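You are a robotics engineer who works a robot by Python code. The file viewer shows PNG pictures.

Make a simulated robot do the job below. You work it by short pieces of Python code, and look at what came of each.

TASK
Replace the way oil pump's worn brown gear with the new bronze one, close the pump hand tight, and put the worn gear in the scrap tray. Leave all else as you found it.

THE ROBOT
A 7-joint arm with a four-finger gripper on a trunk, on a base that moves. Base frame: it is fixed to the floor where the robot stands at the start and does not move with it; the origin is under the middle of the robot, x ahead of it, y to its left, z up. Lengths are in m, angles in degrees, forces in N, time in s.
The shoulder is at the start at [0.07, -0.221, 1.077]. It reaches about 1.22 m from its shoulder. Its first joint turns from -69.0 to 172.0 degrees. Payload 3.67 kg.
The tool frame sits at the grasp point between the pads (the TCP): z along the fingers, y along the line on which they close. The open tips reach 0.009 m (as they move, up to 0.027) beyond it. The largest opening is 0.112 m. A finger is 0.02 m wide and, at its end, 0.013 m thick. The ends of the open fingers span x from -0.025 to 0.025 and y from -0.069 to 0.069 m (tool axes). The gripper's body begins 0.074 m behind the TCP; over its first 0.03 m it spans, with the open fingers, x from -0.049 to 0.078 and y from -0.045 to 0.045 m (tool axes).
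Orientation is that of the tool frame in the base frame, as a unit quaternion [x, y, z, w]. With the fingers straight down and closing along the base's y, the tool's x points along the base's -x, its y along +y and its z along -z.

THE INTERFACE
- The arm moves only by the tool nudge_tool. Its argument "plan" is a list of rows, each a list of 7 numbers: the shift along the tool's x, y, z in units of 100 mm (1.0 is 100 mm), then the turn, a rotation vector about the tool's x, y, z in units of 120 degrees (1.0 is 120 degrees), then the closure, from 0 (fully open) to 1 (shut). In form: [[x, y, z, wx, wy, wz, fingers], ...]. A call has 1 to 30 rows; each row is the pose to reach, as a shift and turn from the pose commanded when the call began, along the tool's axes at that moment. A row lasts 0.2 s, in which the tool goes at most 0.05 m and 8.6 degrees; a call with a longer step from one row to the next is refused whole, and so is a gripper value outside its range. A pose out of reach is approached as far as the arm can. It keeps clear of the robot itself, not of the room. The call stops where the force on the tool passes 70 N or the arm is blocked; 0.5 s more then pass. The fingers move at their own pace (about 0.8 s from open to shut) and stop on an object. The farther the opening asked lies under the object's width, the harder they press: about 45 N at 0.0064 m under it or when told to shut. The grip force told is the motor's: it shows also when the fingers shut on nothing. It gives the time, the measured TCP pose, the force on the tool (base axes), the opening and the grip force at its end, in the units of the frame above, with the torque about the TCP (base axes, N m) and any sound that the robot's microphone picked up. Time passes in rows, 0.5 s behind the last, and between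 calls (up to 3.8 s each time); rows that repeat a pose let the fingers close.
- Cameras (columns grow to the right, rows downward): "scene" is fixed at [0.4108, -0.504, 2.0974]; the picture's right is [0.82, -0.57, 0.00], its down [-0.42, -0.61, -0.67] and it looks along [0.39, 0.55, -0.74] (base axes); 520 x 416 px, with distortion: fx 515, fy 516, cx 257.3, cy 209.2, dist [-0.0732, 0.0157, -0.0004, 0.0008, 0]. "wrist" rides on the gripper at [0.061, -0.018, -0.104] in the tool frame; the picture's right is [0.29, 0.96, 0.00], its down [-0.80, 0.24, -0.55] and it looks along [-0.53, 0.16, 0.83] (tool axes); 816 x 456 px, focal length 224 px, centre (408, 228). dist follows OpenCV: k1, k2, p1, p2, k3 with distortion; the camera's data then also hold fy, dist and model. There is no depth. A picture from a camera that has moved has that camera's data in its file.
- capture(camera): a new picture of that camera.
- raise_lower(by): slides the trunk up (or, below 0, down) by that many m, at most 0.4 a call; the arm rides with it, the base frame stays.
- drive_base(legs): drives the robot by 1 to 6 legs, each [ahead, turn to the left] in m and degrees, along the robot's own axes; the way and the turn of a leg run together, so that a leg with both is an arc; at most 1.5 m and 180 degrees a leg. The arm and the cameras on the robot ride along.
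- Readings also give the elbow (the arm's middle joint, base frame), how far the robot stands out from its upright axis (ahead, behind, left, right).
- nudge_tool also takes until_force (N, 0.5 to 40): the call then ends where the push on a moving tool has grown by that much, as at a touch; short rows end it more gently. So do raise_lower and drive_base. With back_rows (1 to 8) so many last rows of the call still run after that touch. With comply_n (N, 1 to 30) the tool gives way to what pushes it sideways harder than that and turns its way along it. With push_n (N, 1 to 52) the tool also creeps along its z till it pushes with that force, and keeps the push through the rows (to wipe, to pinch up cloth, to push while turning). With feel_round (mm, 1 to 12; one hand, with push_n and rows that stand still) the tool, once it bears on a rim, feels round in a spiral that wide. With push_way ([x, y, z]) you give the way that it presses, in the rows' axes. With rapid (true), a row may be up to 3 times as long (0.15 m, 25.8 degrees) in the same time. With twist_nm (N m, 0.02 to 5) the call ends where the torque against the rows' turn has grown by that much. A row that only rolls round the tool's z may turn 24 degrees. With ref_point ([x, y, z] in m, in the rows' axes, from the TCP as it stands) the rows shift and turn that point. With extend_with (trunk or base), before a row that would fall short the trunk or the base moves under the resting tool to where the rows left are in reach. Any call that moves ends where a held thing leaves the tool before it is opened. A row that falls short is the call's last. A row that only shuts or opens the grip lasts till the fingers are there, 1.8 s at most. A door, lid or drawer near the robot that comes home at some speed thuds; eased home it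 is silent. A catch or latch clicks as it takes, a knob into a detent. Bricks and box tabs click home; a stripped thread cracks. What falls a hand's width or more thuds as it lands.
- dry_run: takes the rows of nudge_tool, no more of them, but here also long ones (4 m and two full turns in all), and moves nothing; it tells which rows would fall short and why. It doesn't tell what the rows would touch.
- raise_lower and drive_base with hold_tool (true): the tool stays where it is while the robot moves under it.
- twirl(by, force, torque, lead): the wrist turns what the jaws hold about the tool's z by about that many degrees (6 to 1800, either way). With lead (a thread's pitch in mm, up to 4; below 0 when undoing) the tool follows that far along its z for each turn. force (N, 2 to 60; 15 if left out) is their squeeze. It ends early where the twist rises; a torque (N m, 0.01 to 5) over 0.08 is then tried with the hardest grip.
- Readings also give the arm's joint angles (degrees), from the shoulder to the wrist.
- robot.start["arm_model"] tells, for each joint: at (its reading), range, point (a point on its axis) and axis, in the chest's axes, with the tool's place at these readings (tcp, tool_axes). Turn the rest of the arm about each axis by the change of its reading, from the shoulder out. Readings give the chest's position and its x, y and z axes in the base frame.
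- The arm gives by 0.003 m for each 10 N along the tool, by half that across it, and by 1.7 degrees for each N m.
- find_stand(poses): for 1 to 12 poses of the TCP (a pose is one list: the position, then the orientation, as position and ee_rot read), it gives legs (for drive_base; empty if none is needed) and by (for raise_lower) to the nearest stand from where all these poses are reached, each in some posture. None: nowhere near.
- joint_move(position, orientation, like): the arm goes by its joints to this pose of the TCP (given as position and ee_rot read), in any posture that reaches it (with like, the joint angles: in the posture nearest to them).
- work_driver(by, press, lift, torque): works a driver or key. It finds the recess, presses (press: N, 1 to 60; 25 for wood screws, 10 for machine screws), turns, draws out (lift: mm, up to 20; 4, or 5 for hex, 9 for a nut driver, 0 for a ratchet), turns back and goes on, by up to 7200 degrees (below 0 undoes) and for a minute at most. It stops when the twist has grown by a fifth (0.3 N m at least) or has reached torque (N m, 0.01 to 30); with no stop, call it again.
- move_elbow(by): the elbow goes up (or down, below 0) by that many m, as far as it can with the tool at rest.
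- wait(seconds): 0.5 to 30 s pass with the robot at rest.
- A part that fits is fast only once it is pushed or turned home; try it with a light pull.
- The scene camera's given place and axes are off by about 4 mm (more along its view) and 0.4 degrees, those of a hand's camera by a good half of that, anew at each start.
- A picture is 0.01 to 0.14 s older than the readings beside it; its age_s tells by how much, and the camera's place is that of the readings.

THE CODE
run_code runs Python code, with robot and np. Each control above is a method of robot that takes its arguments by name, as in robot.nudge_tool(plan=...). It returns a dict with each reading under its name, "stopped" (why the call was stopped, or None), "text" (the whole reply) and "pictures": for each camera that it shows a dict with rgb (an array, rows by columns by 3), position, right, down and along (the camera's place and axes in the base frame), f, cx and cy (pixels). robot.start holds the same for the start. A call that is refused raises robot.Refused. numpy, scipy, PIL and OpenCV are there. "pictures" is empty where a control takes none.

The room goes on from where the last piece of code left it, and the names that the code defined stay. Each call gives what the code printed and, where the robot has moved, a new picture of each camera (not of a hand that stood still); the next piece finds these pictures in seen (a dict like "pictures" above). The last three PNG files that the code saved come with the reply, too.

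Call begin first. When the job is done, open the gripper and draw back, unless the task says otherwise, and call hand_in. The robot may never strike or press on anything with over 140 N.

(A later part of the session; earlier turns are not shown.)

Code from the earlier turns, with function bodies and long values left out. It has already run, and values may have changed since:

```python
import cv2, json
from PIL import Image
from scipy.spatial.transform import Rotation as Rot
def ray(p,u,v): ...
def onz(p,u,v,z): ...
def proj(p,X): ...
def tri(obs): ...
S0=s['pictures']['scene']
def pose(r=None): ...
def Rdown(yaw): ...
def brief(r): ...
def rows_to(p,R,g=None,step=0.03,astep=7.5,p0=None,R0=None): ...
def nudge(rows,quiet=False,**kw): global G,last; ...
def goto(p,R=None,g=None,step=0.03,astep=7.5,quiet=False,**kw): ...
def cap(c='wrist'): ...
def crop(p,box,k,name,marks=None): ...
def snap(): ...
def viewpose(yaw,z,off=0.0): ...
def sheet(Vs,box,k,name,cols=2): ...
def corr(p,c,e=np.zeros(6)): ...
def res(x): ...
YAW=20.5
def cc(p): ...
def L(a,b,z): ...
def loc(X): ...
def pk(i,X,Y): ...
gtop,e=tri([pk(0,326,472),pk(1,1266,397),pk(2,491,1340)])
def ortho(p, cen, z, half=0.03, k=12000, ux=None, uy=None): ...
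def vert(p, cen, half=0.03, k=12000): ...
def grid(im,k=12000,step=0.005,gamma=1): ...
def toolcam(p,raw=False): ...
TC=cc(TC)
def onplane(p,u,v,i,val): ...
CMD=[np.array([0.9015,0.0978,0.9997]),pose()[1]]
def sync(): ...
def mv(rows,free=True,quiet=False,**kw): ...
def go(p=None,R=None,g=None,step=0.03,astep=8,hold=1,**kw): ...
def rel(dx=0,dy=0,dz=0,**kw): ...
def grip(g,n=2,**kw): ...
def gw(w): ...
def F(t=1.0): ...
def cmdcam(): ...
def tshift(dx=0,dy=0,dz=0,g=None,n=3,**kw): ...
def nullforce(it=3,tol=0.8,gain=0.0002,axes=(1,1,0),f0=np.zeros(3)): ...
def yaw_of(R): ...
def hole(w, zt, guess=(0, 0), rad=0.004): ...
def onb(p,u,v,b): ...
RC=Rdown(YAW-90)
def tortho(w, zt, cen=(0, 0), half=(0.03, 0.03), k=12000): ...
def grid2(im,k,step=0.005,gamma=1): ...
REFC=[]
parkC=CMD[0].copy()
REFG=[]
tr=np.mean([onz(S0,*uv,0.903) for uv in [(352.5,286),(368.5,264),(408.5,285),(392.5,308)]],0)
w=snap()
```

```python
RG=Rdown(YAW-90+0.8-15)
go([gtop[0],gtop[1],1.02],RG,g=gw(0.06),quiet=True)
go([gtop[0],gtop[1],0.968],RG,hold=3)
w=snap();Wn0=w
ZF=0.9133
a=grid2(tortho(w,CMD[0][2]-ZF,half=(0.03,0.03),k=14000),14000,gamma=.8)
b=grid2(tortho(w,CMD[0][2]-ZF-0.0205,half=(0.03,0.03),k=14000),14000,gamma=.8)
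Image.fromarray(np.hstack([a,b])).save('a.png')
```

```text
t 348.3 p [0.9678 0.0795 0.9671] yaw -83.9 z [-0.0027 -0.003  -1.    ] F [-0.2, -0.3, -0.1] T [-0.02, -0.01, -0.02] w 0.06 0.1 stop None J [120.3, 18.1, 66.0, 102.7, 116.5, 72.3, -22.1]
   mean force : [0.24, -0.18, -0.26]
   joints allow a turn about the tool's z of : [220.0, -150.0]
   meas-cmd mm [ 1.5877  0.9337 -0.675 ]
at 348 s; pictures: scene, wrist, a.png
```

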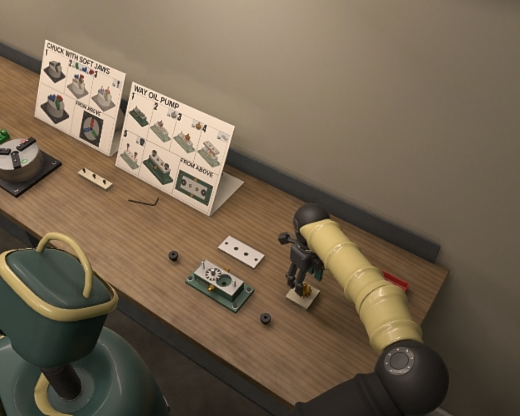

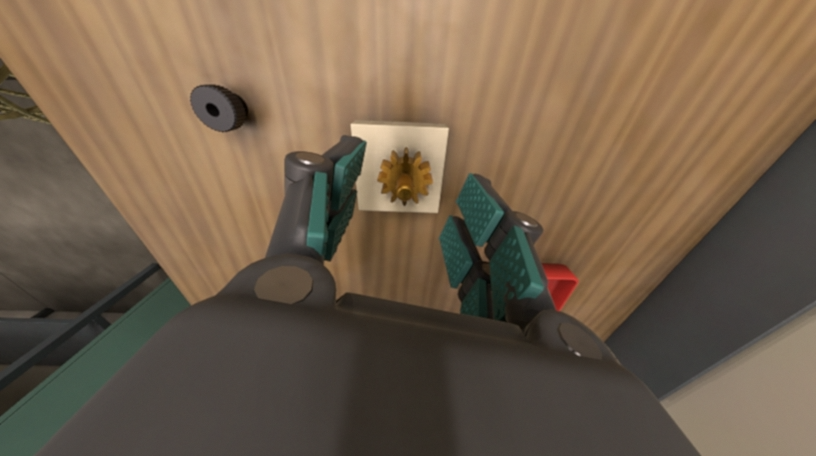

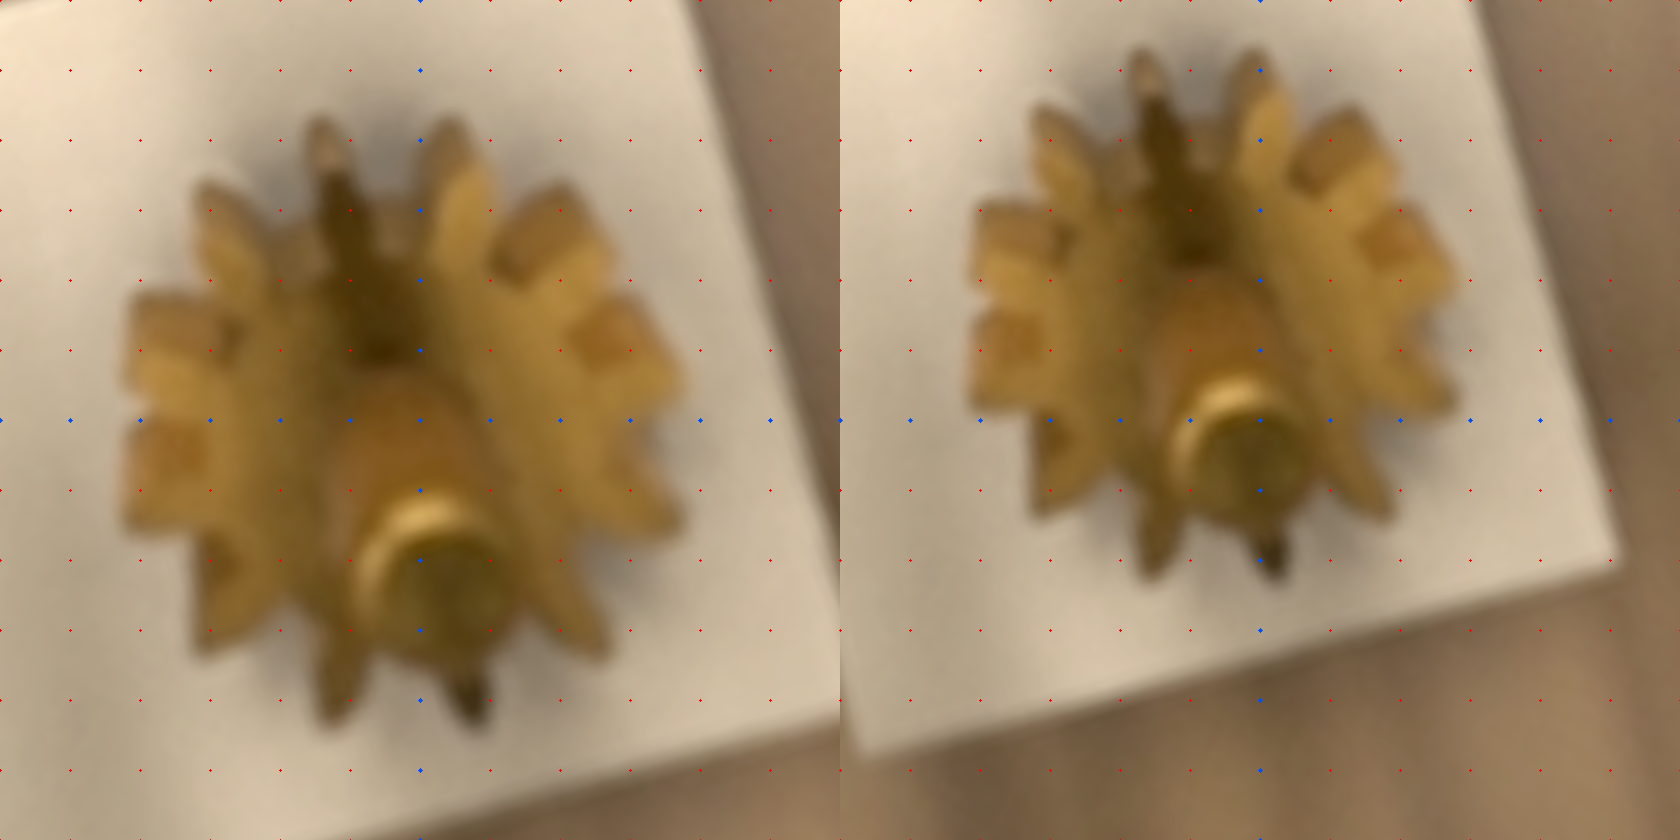

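```python
tshift(-0.002,-0.0012,0,quiet=True)
go(np.r_[CMD[0][:2],0.9440],step=0.004,until_force=4,hold=3,g=gw(0.05))
w=snap();Wn1=w
a=grid2(tortho(w,CMD[0][2]-ZF,half=(0.03,0.03),k=14000),14000,gamma=.8)
b=grid2(tortho(w,CMD[0][2]-ZF-0.0205,half=(0.03,0.03),k=14000),14000,gamma=.8)
Image.fromarray(np.hstack([a,b])).save('a.png')
```

```text
t 351.0 p [0.9651 0.0763 0.9431] yaw -83.9 z [-0.0042 -0.0016 -1.    ] F [-0.3, 0.1, 0.4] T [0.04, 0.0, 0.01] w 0.0503 0.0 stop None J [119.2, 18.1, 64.9, 103.5, 114.9, 70.6, -21.4]
   mean force : [0.3, 0.13, -0.43]
   joints allow a turn about the tool's z of : [220.0, -150.0]
   meas-cmd mm [-0.1027 -0.1108 -0.675 ]
at 351 s; pictures: scene, wrist, a.png
```

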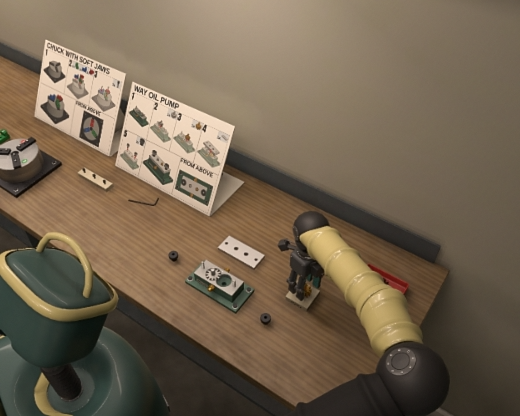

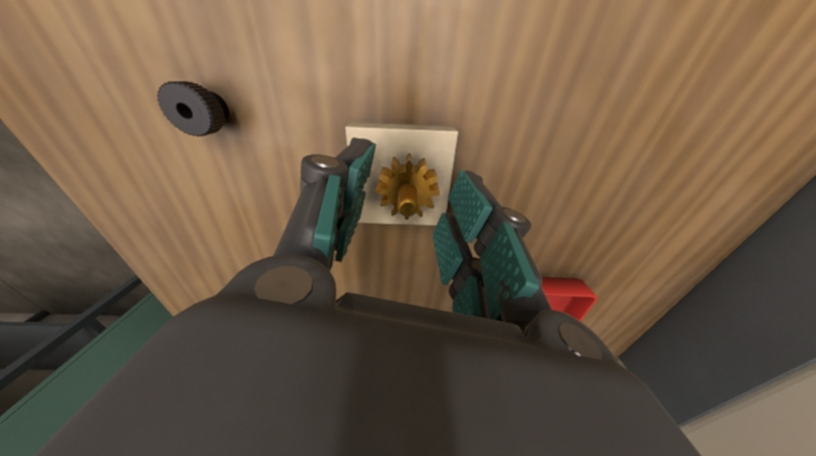

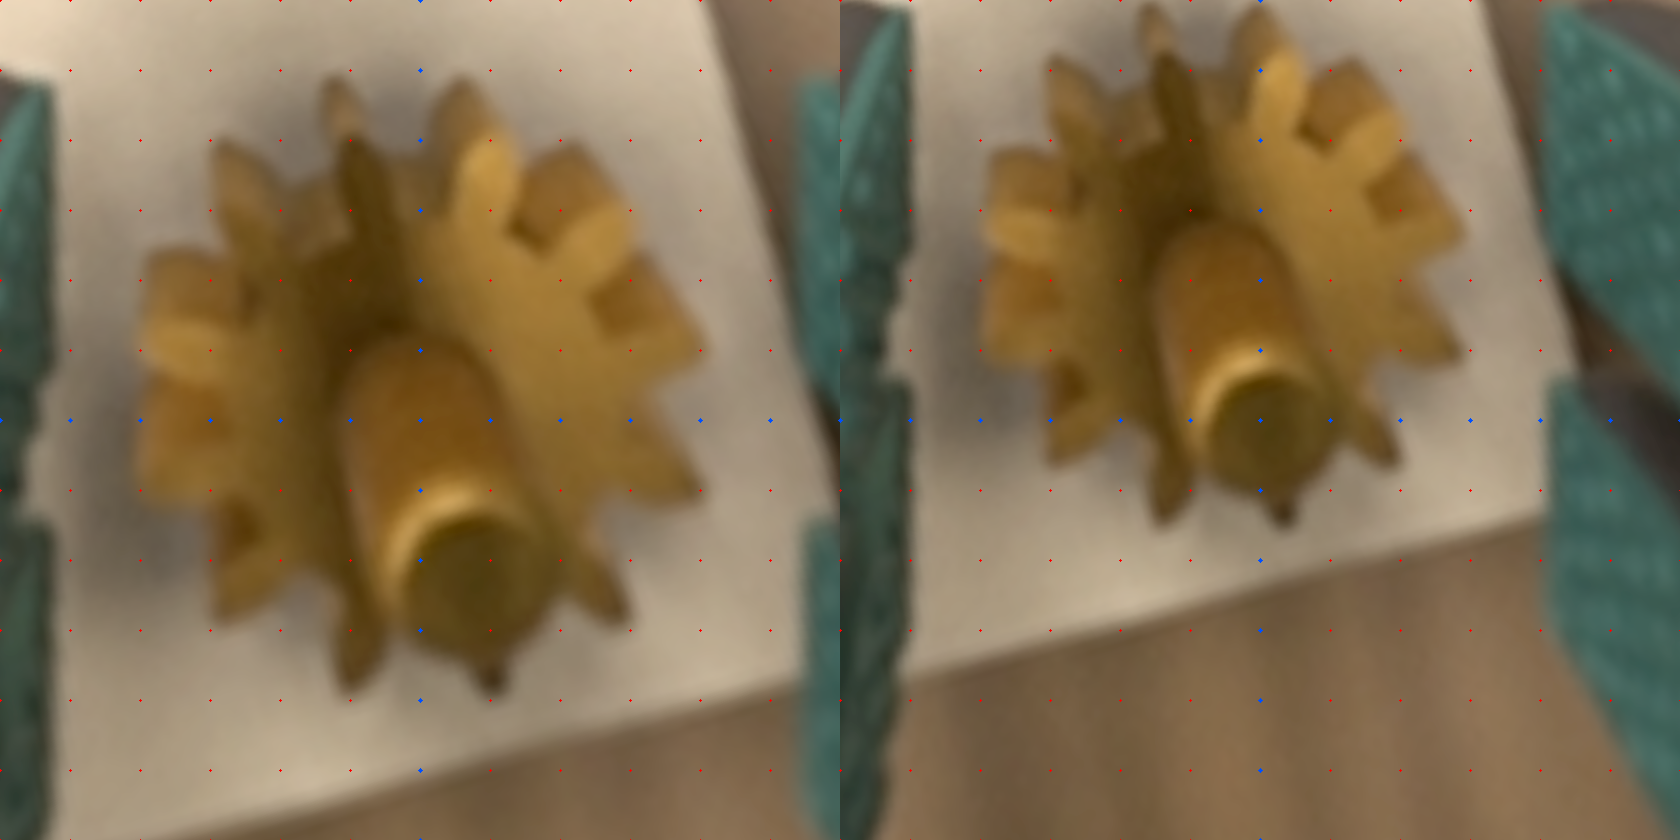

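```python
for wd in (0.02,0.010,0.006): grip(gw(wd),2,quiet=True)
F(1)
grip(gw(0.0025),2);F(1)
w1=snap()
r=rel(dz=0.02,step=0.002,until_force=8,free=False);F(0.5)
if not r['stopped']: rel(dz=0.05,step=0.01)
F(1)
w2=snap()
Image.fromarray(np.hstack([grid2(tortho(x,0.0305,half=(0.035,0.02),k=14000),14000,gamma=.6) for x in (w1,w2,REFG[-1])])).save('a.png')
```

```text
F base [1.38 0.51 0.39] tool [ 0.36  1.43 -0.39] T [0.01, -0.05, -0.03] p [0.9646, 0.0763, 0.9432] w 0.007
t 356.1 p [0.9648 0.0763 0.9429] yaw -83.9 z [ 0.  0. -1.] F [1.2, -0.6, -0.8] T [0.01, -0.04, -0.02] w 0.0049 43.6 stop None J [119.2, 18.2, 64.9, 103.7, 114.8, 70.4, -21.3]
   mean force : [1.25, 0.01, 0.03]
   joints allow a turn about the tool's z of : [220.0, -150.0]
   meas-cmd mm [-0.4027 -0.1108 -0.875 ]
F base [ 1.79 -0.01  0.15] tool [-0.2   1.78 -0.15] T [0.01, -0.05, 0.03] p [0.9648, 0.0763, 0.9429] w 0.0049
t 360.6 p [0.9639 0.076  0.9635] yaw -84.0 z [-0.0028 -0.0001 -1.    ] F [-0.1, 0.1, -1.4] T [0.0, -0.02, 0.03] w 0.0049 43.8 stop None J [120.2, 18.5, 65.8, 103.2, 116.2, 71.9, -22.0]
   joints allow a turn about the tool's z of : [220.0, -150.0]
   meas-cmd mm [-1.3027 -0.4108 -0.275 ]
F base [ 0.41 -0.11 -1.64] tool [-0.15  0.4   1.64] T [0.0, -0.01, 0.03] p [0.9638, 0.076, 0.9634] w 0.0049
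t 362.6 p [0.9635 0.0771 1.0152] yaw -84.0 z [-0.0028 -0.0001 -1.    ] F [1.0, 0.0, -1.1] T [-0.04, -0.01, 0.0] w 0.0049 43.8 stop None J [122.8, 19.0, 68.0, 101.8, 119.2, 75.4, -23.3]
   joints allow a turn about the tool's z of : [220.0, -150.0]
   meas-cmd mm [-1.2771  0.5169  1.0687]
F base [-0.14  0.04 -1.58] tool [ 0.06 -0.13  1.58] T [0.01, 0.0, -0.03] p [0.9641, 0.0758, 1.0131] w 0.0049
at 364 s; pictures: scene, wrist, a.png
```

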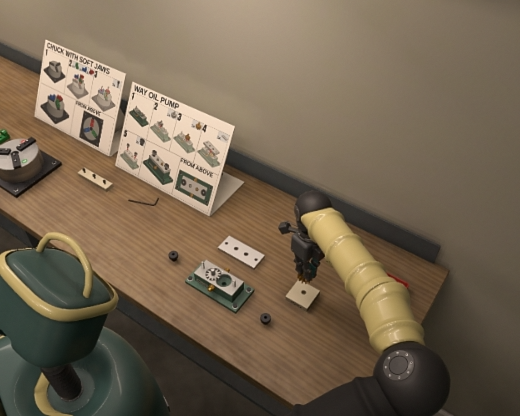

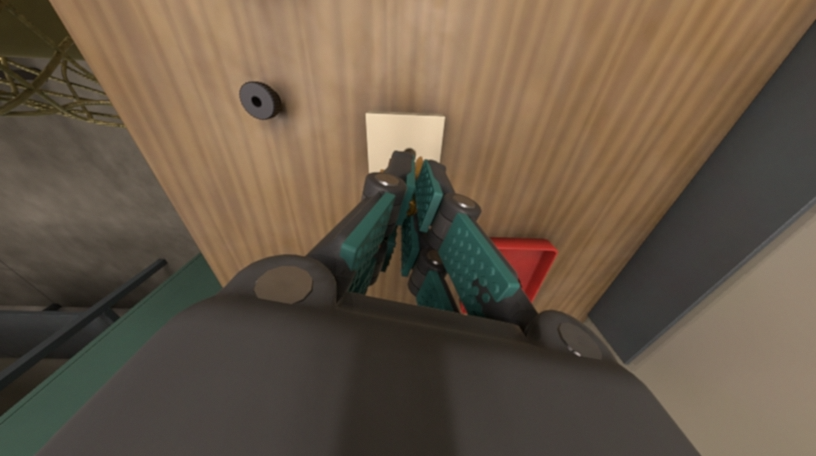

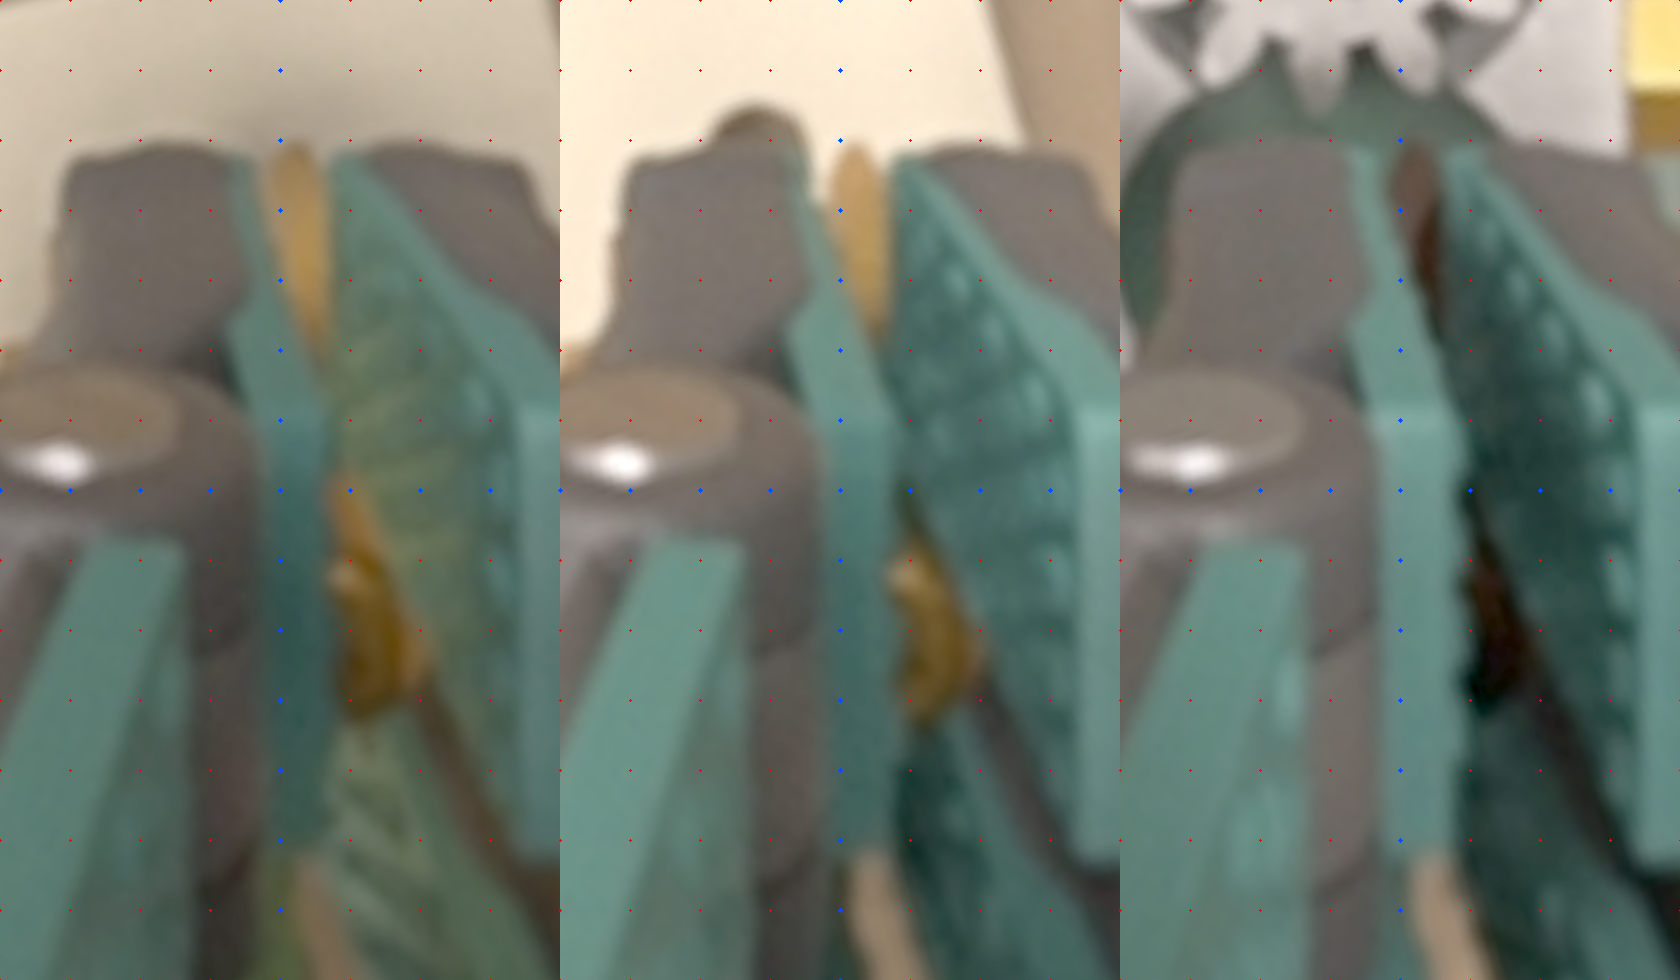

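```python
def gearfit(w,zt,guess,span=0.004):
    # steel gear: centre (tool x,y), tooth phase (deg, clockwise from +x), from the outer half that is in view
    g=w['rgb'].astype(np.float32).mean(2)
    def samp(c,r,th):
        X=np.stack([c[0]+r*np.cos(th),c[1]+r*np.sin(th),np.full(th.size,zt)],1)
        uv=proj(TC,X).astype(np.float32)-.5
        return cv2.remap(g,uv[None,:,0].copy(),uv[None,:,1].copy(),cv2.INTER_LINEAR).ravel()
    th=np.radians(np.arange(-120,120,1.0))
    best=None
    for it,(sp,st) in enumerate([(span,0.0005),(0.0006,0.0001)]):
        c0=guess if best is None else best[1]
        for dx in np.arange(-sp,sp+1e-9,st):
            for dy in np.arange(-sp,sp+1e-9,st):
                c=(c0[0]+dx,c0[1]+dy)
                sc=(samp(c,0.0225,th)-samp(c,0.0211,th)).mean()
                if best is None or sc>best[0]: best=(sc,c)
    c=best[1]
    z=sum((samp(c,r,th)*np.exp(1j*12*th)).sum() for r in (0.016,0.0175,0.019))
    return np.array(c),np.degrees(np.angle(z))/12,best[0]
for x in REFG: print(x['cmd'],x['tcp'],gearfit(x,x['cmd'][2]-0.9283,(0.0366,0)),'%.1f'%yaw_of(Rot.from_quat(x['q'])))
go([0.90,0.13,1.045],RC,quiet=True)
go(np.r_[L(-0.0006,-0.0185,0)[:2],1.045],RC,quiet=True)
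go(np.r_[L(-0.0006,-0.0185,0)[:2],1.002],RC,step=0.01,hold=3)
w=snap();print(gearfit(w,CMD[0][2]-0.9283,(0.0366,0)))
Image.fromarray(np.hstack([grid2(tortho(x,z_-0.9283,cen=(0.02,0),half=(0.045,0.03),k=12000),12000,gamma=.8) for x,z_ in ((w,CMD[0][2]),(REFG[-1],REFG[-1]['cmd'][2]))])).save('a.png')
```

```text
[0.7955 0.2176 0.9588] [0.7946 0.2169 0.9585] (array([ 0.0374, -0.0002]), np.float64(1.1369504254965166), np.float32(106.311195)) -69.5
[0.7955 0.2176 0.9638] [0.7934 0.2174 0.9636] (array([ 0.0373, -0.0001]), np.float64(1.127073808500524), np.float32(116.05452)) -69.5
[0.7955 0.2176 0.9708] [0.7946 0.2176 0.97  ] (array([ 0.0375, -0.0002]), np.float64(1.216747846775162), np.float32(109.08011)) -69.5
[0.7955 0.2176 0.9768] [0.7944 0.2171 0.9774] (array([ 0.0377, -0.0006]), np.float64(1.7584295741313156), np.float32(111.03561)) -69.5
[0.7955 0.2176 0.9828] [0.7946 0.2172 0.9826] (array([ 0.0376, -0.0006]), np.float64(1.829984575025078), np.float32(111.84215)) -69.5
[0.7955 0.2176 0.9888] [0.7944 0.2181 0.9885] (array([ 0.0372, -0.0005]), np.float64(1.7504468909550785), np.float32(109.24378)) -69.5
[0.7955 0.2176 0.9948] [0.795  0.2184 0.9945] (array([ 0.0371, -0.0005]), np.float64(1.5846291250774645), np.float32(107.42314)) -69.5
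[0.7955 0.2176 1.0028] [0.7949 0.2171 1.0017] (array([ 0.0377, -0.001 ]), np.float64(1.7405468076113646), np.float32(99.89039)) -69.5
t 368.1 p [0.7953 0.2178 1.0022] yaw -69.5 z [-0.0011 -0.0016 -1.    ] F [0.8, -0.6, -2.2] T [0.03, 0.01, -0.02] w 0.0049 43.7 stop None J [125.3, 5.5, 74.9, 110.1, 121.2, 69.7, -16.7]
   mean force : [0.03, 0.22, -1.87]
   joints allow a turn about the tool's z of : [220.0, -160.0]
   meas-cmd mm [ 0.3351 -0.0672  0.15  ]
(array([ 0.0373, -0.0013]), np.float64(1.7006435909199704), np.float32(98.9962))
at 368 s; pictures: scene, wrist, a.png
```

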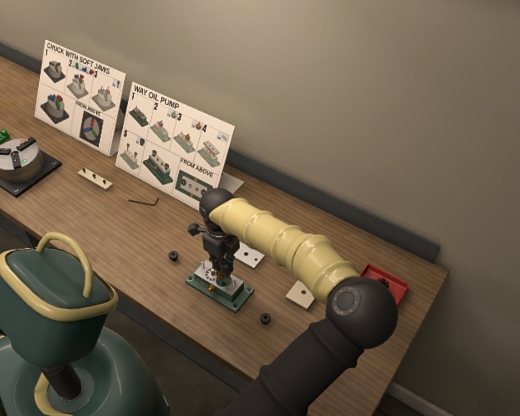

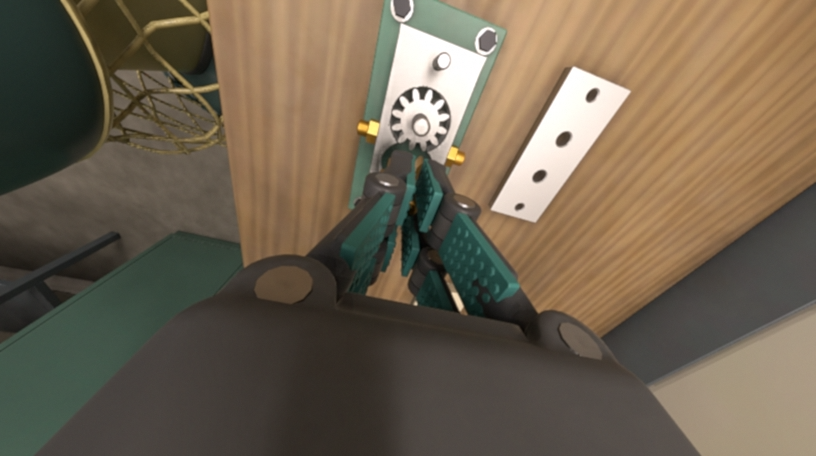

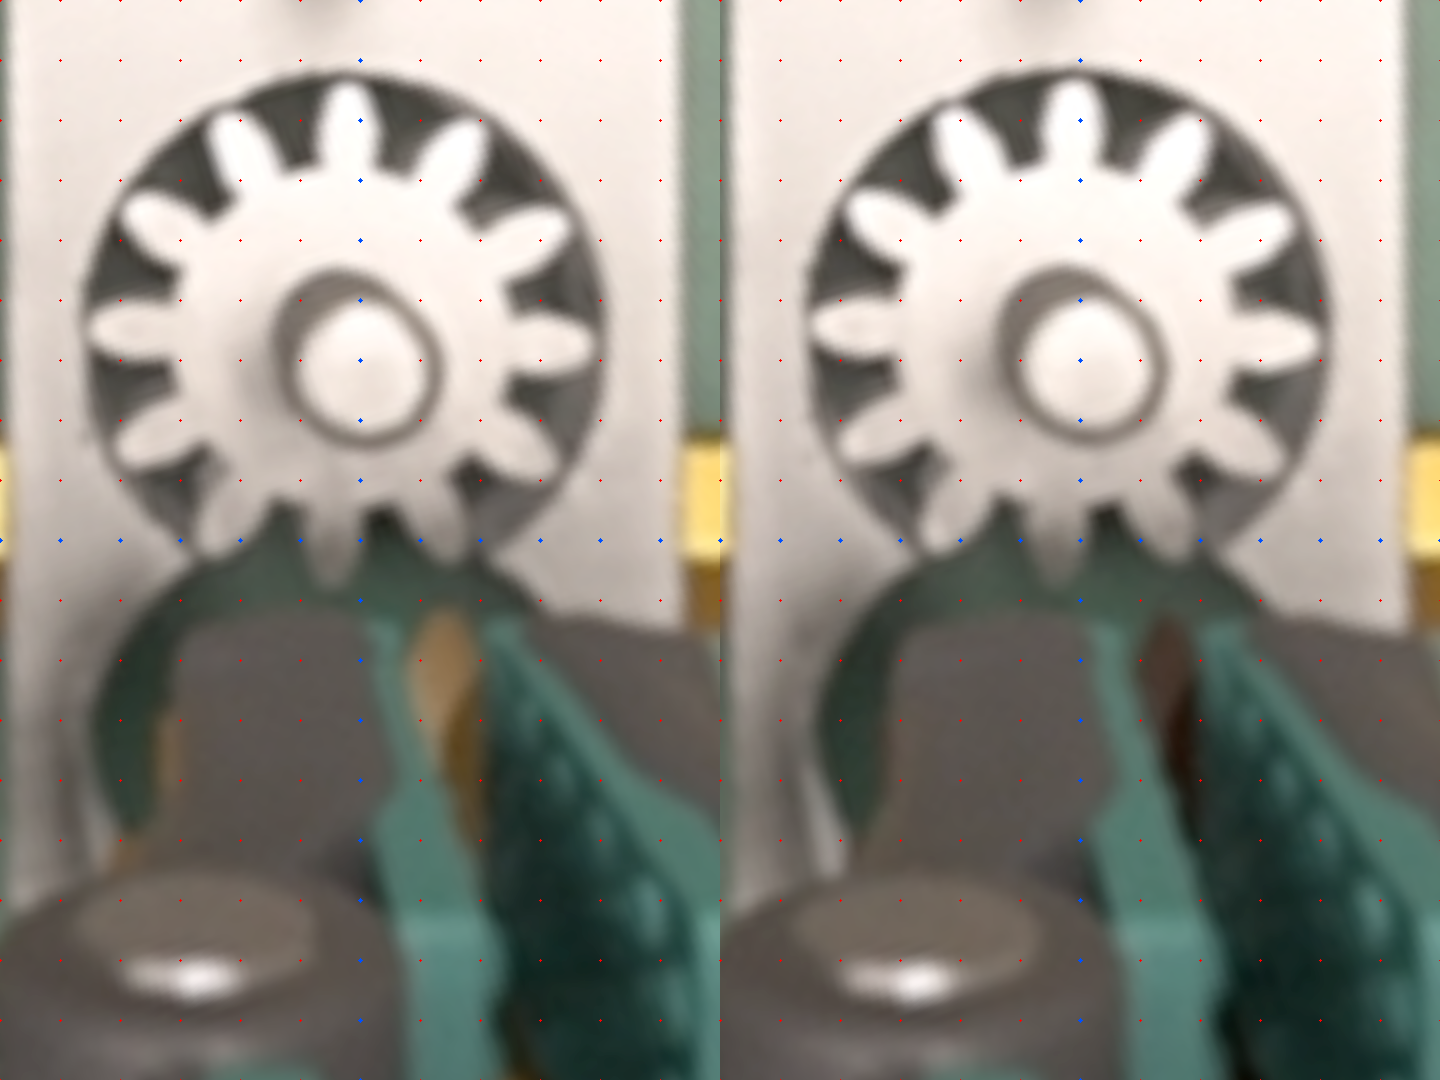

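```python
tshift(0,-0.0009,0,quiet=True)
RI=Rdown(YAW-90-3.3)
go(R=RI,quiet=True,free=False)
r=go(np.r_[CMD[0][:2],0.979],step=0.003,until_force=3,hold=2,free=False)
tgt=np.array([0.0372,-0.0023])
for i in range(4):
    w=snap();c,ph,sc=gearfit(w,CMD[0][2]-0.9283,tgt);print(c,ph,sc)
    e=c-tgt
    if np.abs(e).max()<0.00035 or i==3: break
    tshift(e[0]*.8,e[1]*.8,0,quiet=True)
f0=F(1)
Image.fromarray(grid2(tortho(w,CMD[0][2]-0.9283,cen=(0.02,0),half=(0.045,0.03),k=12000),12000,gamma=.8)).save('a.png')
```

```text
t 371.5 p [0.7946 0.2168 0.979 ] yaw -72.5 z [ 0.0004 -0.0028 -1.    ] F [-1.1, 0.3, -1.4] T [0.01, 0.0, 0.02] w 0.0049 43.3 stop None J [124.7, 4.8, 73.1, 111.0, 119.9, 67.6, -12.9]
   mean force : [0.41, -0.23, -1.54]
   joints allow a turn about the tool's z of : [220.0, -170.0]
   meas-cmd mm [ 0.4782 -0.7522  0.    ]
[ 0.0373 -0.0019] -1.2563754679295631 110.10292
[ 0.0373 -0.002 ] -1.1638038638237884 114.841545
F base [ 0.02 -0.01 -1.67] tool [-0.02  0.02  1.67] T [0.01, 0.0, 0.02] p [0.7947, 0.2167, 0.979] w 0.0049
at 373 s; pictures: scene, wrist, a.png
```

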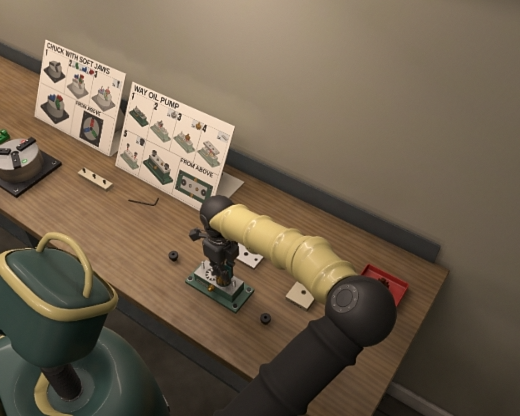

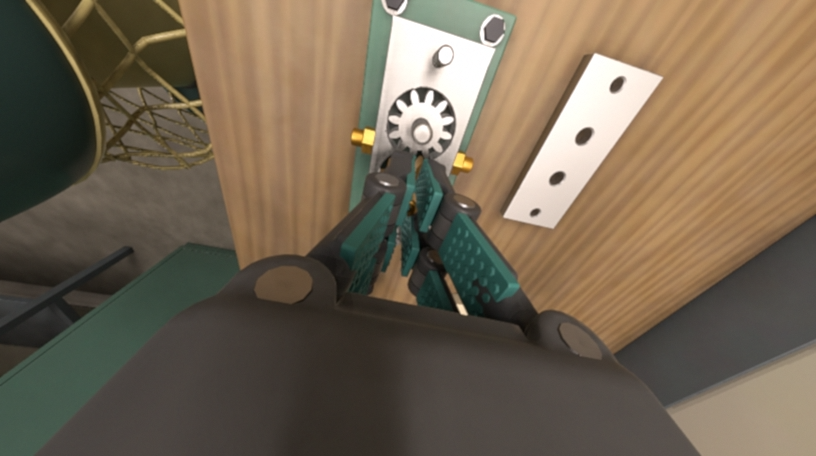

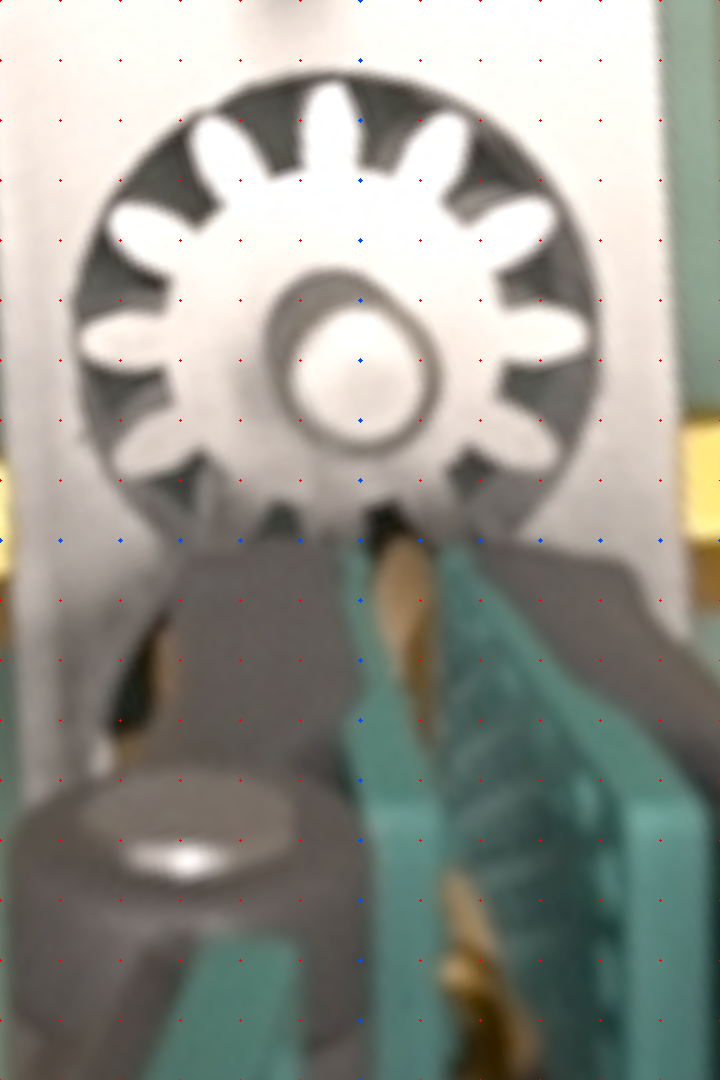

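```python
r=go(np.r_[CMD[0][:2],0.9565],step=0.001,until_force=4,free=False)
F(1)
w=snap();print(gearfit(w,CMD[0][2]-0.9283,tgt))
Image.fromarray(grid2(tortho(w,CMD[0][2]-0.9283,cen=(0.02,0),half=(0.045,0.03),k=12000),12000,gamma=.8)).save('a.png')
```

```text
t 378.2 p [0.794  0.2183 0.9569] yaw -72.5 z [ 0.002 -0.004 -1.   ] F [2.4, -1.9, 0.5] T [-0.06, -0.1, 0.01] w 0.0049 43.8 stop None J [123.7, 4.2, 71.9, 111.6, 118.2, 66.1, -12.0]
   joints allow a turn about the tool's z of : [220.0, -170.0]
   meas-cmd mm [-0.4039  0.5768  0.4   ]
F base [ 2.55 -1.61 -0.18] tool [-2.29  1.96  0.18] T [-0.07, -0.12, 0.0] p [0.794, 0.2183, 0.9569] w 0.0049
(array([ 0.0375, -0.0022]), np.float64(-1.256432742667801), np.float32(122.94945))
at 379 s; pictures: scene, wrist, a.png
```

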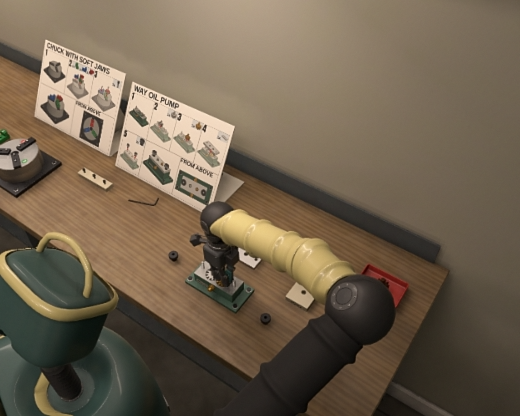

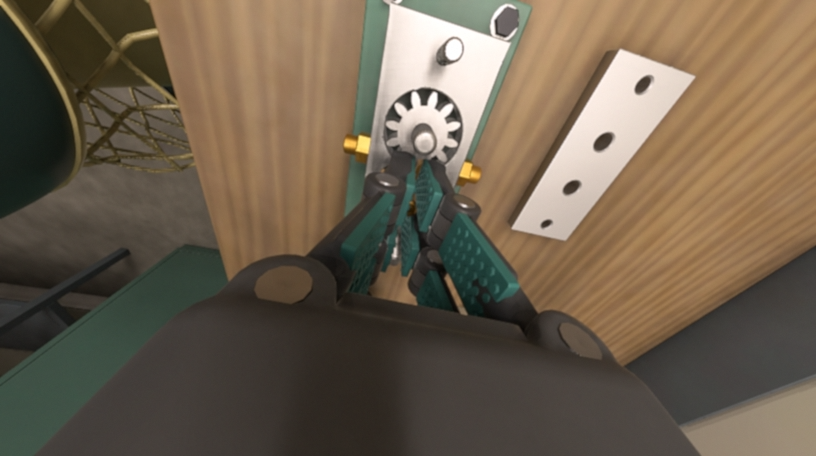

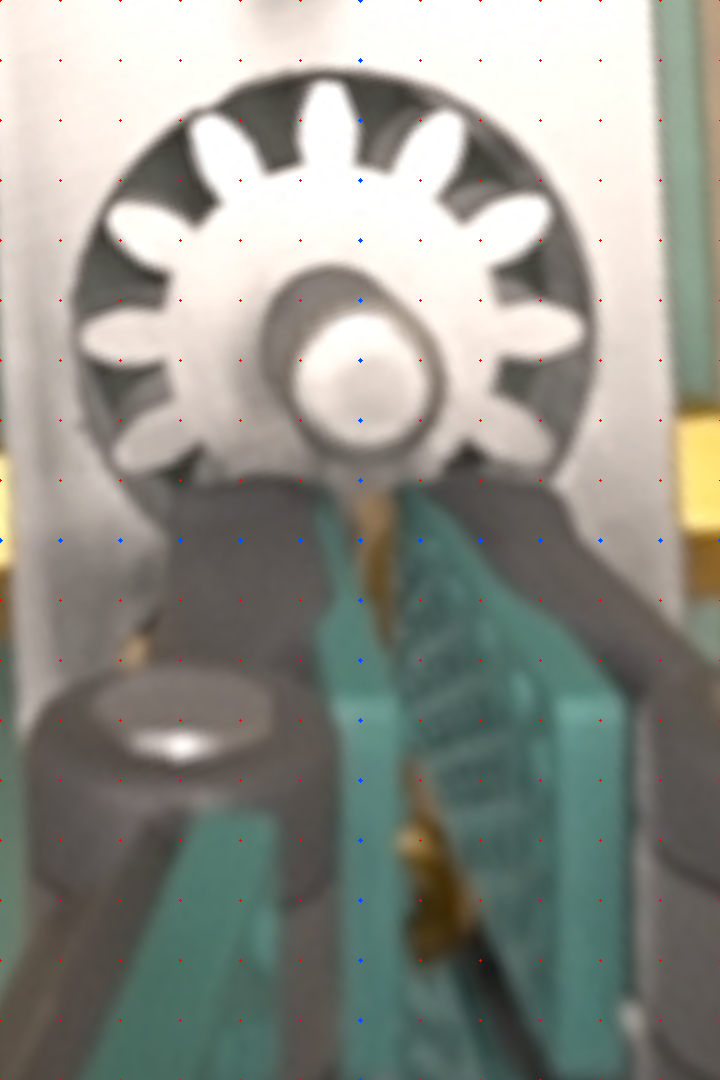

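```python
r=go(np.r_[CMD[0][:2],0.9525],step=0.0005,until_force=4,free=False)
F(0.5)
for wd in (0.008,0.014,0.028): grip(gw(wd),1,quiet=True)
rel(dz=0.03,step=0.005,quiet=True)
go(L(0.0167,-0.05,1.0),RC,g=0.2,hold=3)
w=snap()
a=grid2(tortho(w,CMD[0][2]-0.928,cen=(0.05,-0.0167),half=(0.06,0.035),k=10000),10000,gamma=.8)
go(L(-0.07,0,0.99),Rdown(YAW),hold=3)
w=snap();Wside=w
Image.fromarray(a).save('a.png');crop(w,(300,150,520,300),6,'b.png')
```

```text
t 380.7 p [0.7941 0.2183 0.9572] yaw -72.4 z [ 0.0004 -0.0028 -1.    ] F [0.3, -0.2, -1.9] T [-0.08, 0.01, -0.01] w 0.0049 43.6 stop stopped in row 5: the force on the tool changed by as much as was asked; the commanded pose now lies on the row's line, as far along as the tool got J [123.6, 4.3, 71.9, 111.6, 118.3, 66.1, -12.1]
   joints allow a turn about the tool's z of : [220.0, -170.0]
   stopped in row 5 : the force on the tool changed by as much as was asked; the commanded pose now lies on the row's line, as far along as the tool got
   meas-cmd mm [0. 0. 0.]
F base [ 1.28 -0.95 -0.78] tool [-1.29  0.93  0.78] T [-0.08, -0.06, 0.01] p [0.794, 0.2183, 0.9569] w 0.0049
t 386.0 p [0.822  0.194  0.9988] yaw -69.9 z [-0.0033  0.0023 -1.    ] F [-0.2, -0.6, -0.2] T [0.01, -0.03, 0.0] w 0.0896 0.1 stop None J [124.2, 8.4, 73.8, 109.9, 120.2, 70.4, -19.1]
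   mean force : [0.39, -0.22, 0.05]
   joints allow a turn about the tool's z of : [220.0, -160.0]
   meas-cmd mm [-0.0655 -0.3307 -0.9   ]
t 389.1 p [0.7249 0.21   0.9889] yaw 20.5 z [-0.002  -0.0004 -1.    ] F [0.0, 0.2, 1.0] T [0.01, -0.03, -0.02] w 0.0896 0.0 stop None J [114.2, 6.7, 86.8, 118.0, 111.6, 78.8, -92.4]
   mean force : [-0.19, -0.18, 0.14]
   joints allow a turn about the tool's z of : [300.0, -80.0]
   meas-cmd mm [ 1.1484 -0.6894 -0.825 ]
at 389 s; pictures: scene, wrist, a.png, b.png
```

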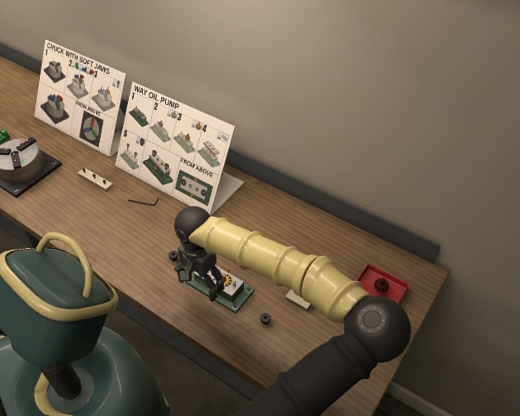

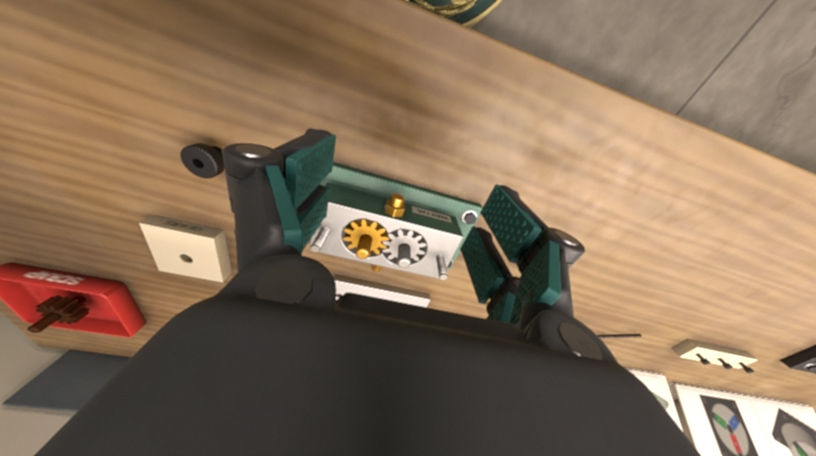

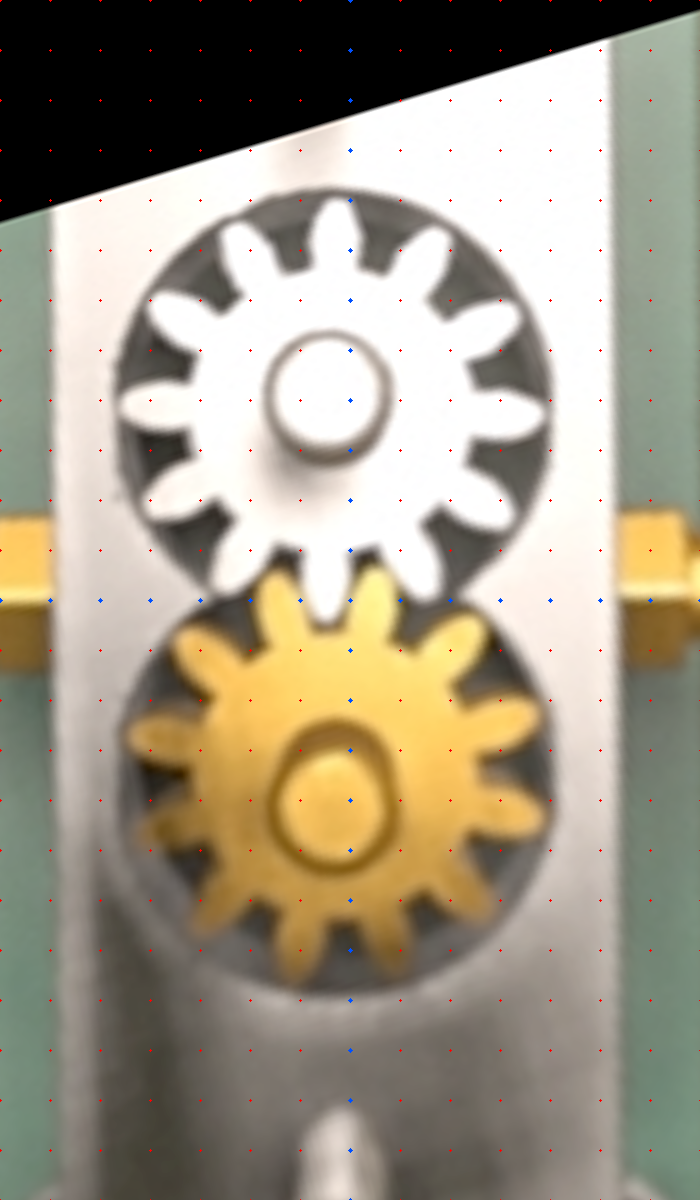

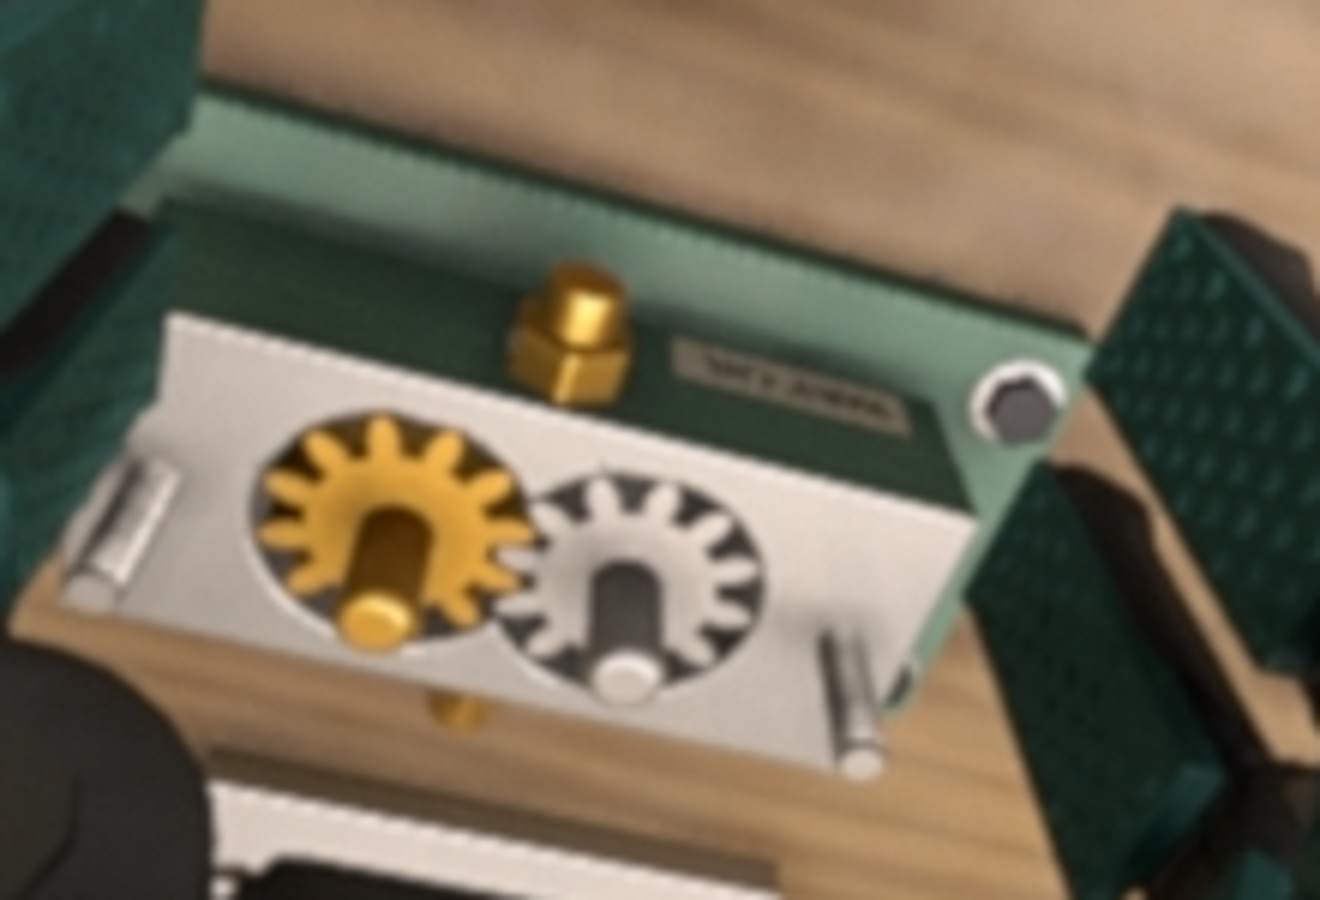

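```python
rel(dz=0.025,quiet=True)
go(np.r_[parkC[:2],1.015],RC,g=gw(0.072),quiet=True)
go(np.r_[parkC[:2],0.935],RC,quiet=True)
go(np.r_[parkC[:2],0.9108],RC,step=0.004,until_force=4,hold=3)
w=snap()
Image.fromarray(np.hstack([grid2(tortho(x,0.0185,half=(0.08,0.045),k=8000),8000) for x in (w,REFC[3])])).save('a.png')
```

```text
t 396.3 p [0.9036 0.3021 0.9112] yaw -69.6 z [-0.0005  0.0028 -1.    ] F [-0.1, 0.1, -0.5] T [-0.04, 0.0, -0.02] w 0.0715 0.0 stop None J [115.6, -4.6, 69.3, 91.0, 117.1, 68.8, -25.0]
   mean force : [0.26, 0.18, -0.3]
   joints allow a turn about the tool's z of : [140.0, -150.0]
   meas-cmd mm [-0.7485  0.674   0.3   ]
at 396 s; pictures: scene, wrist, a.png
```

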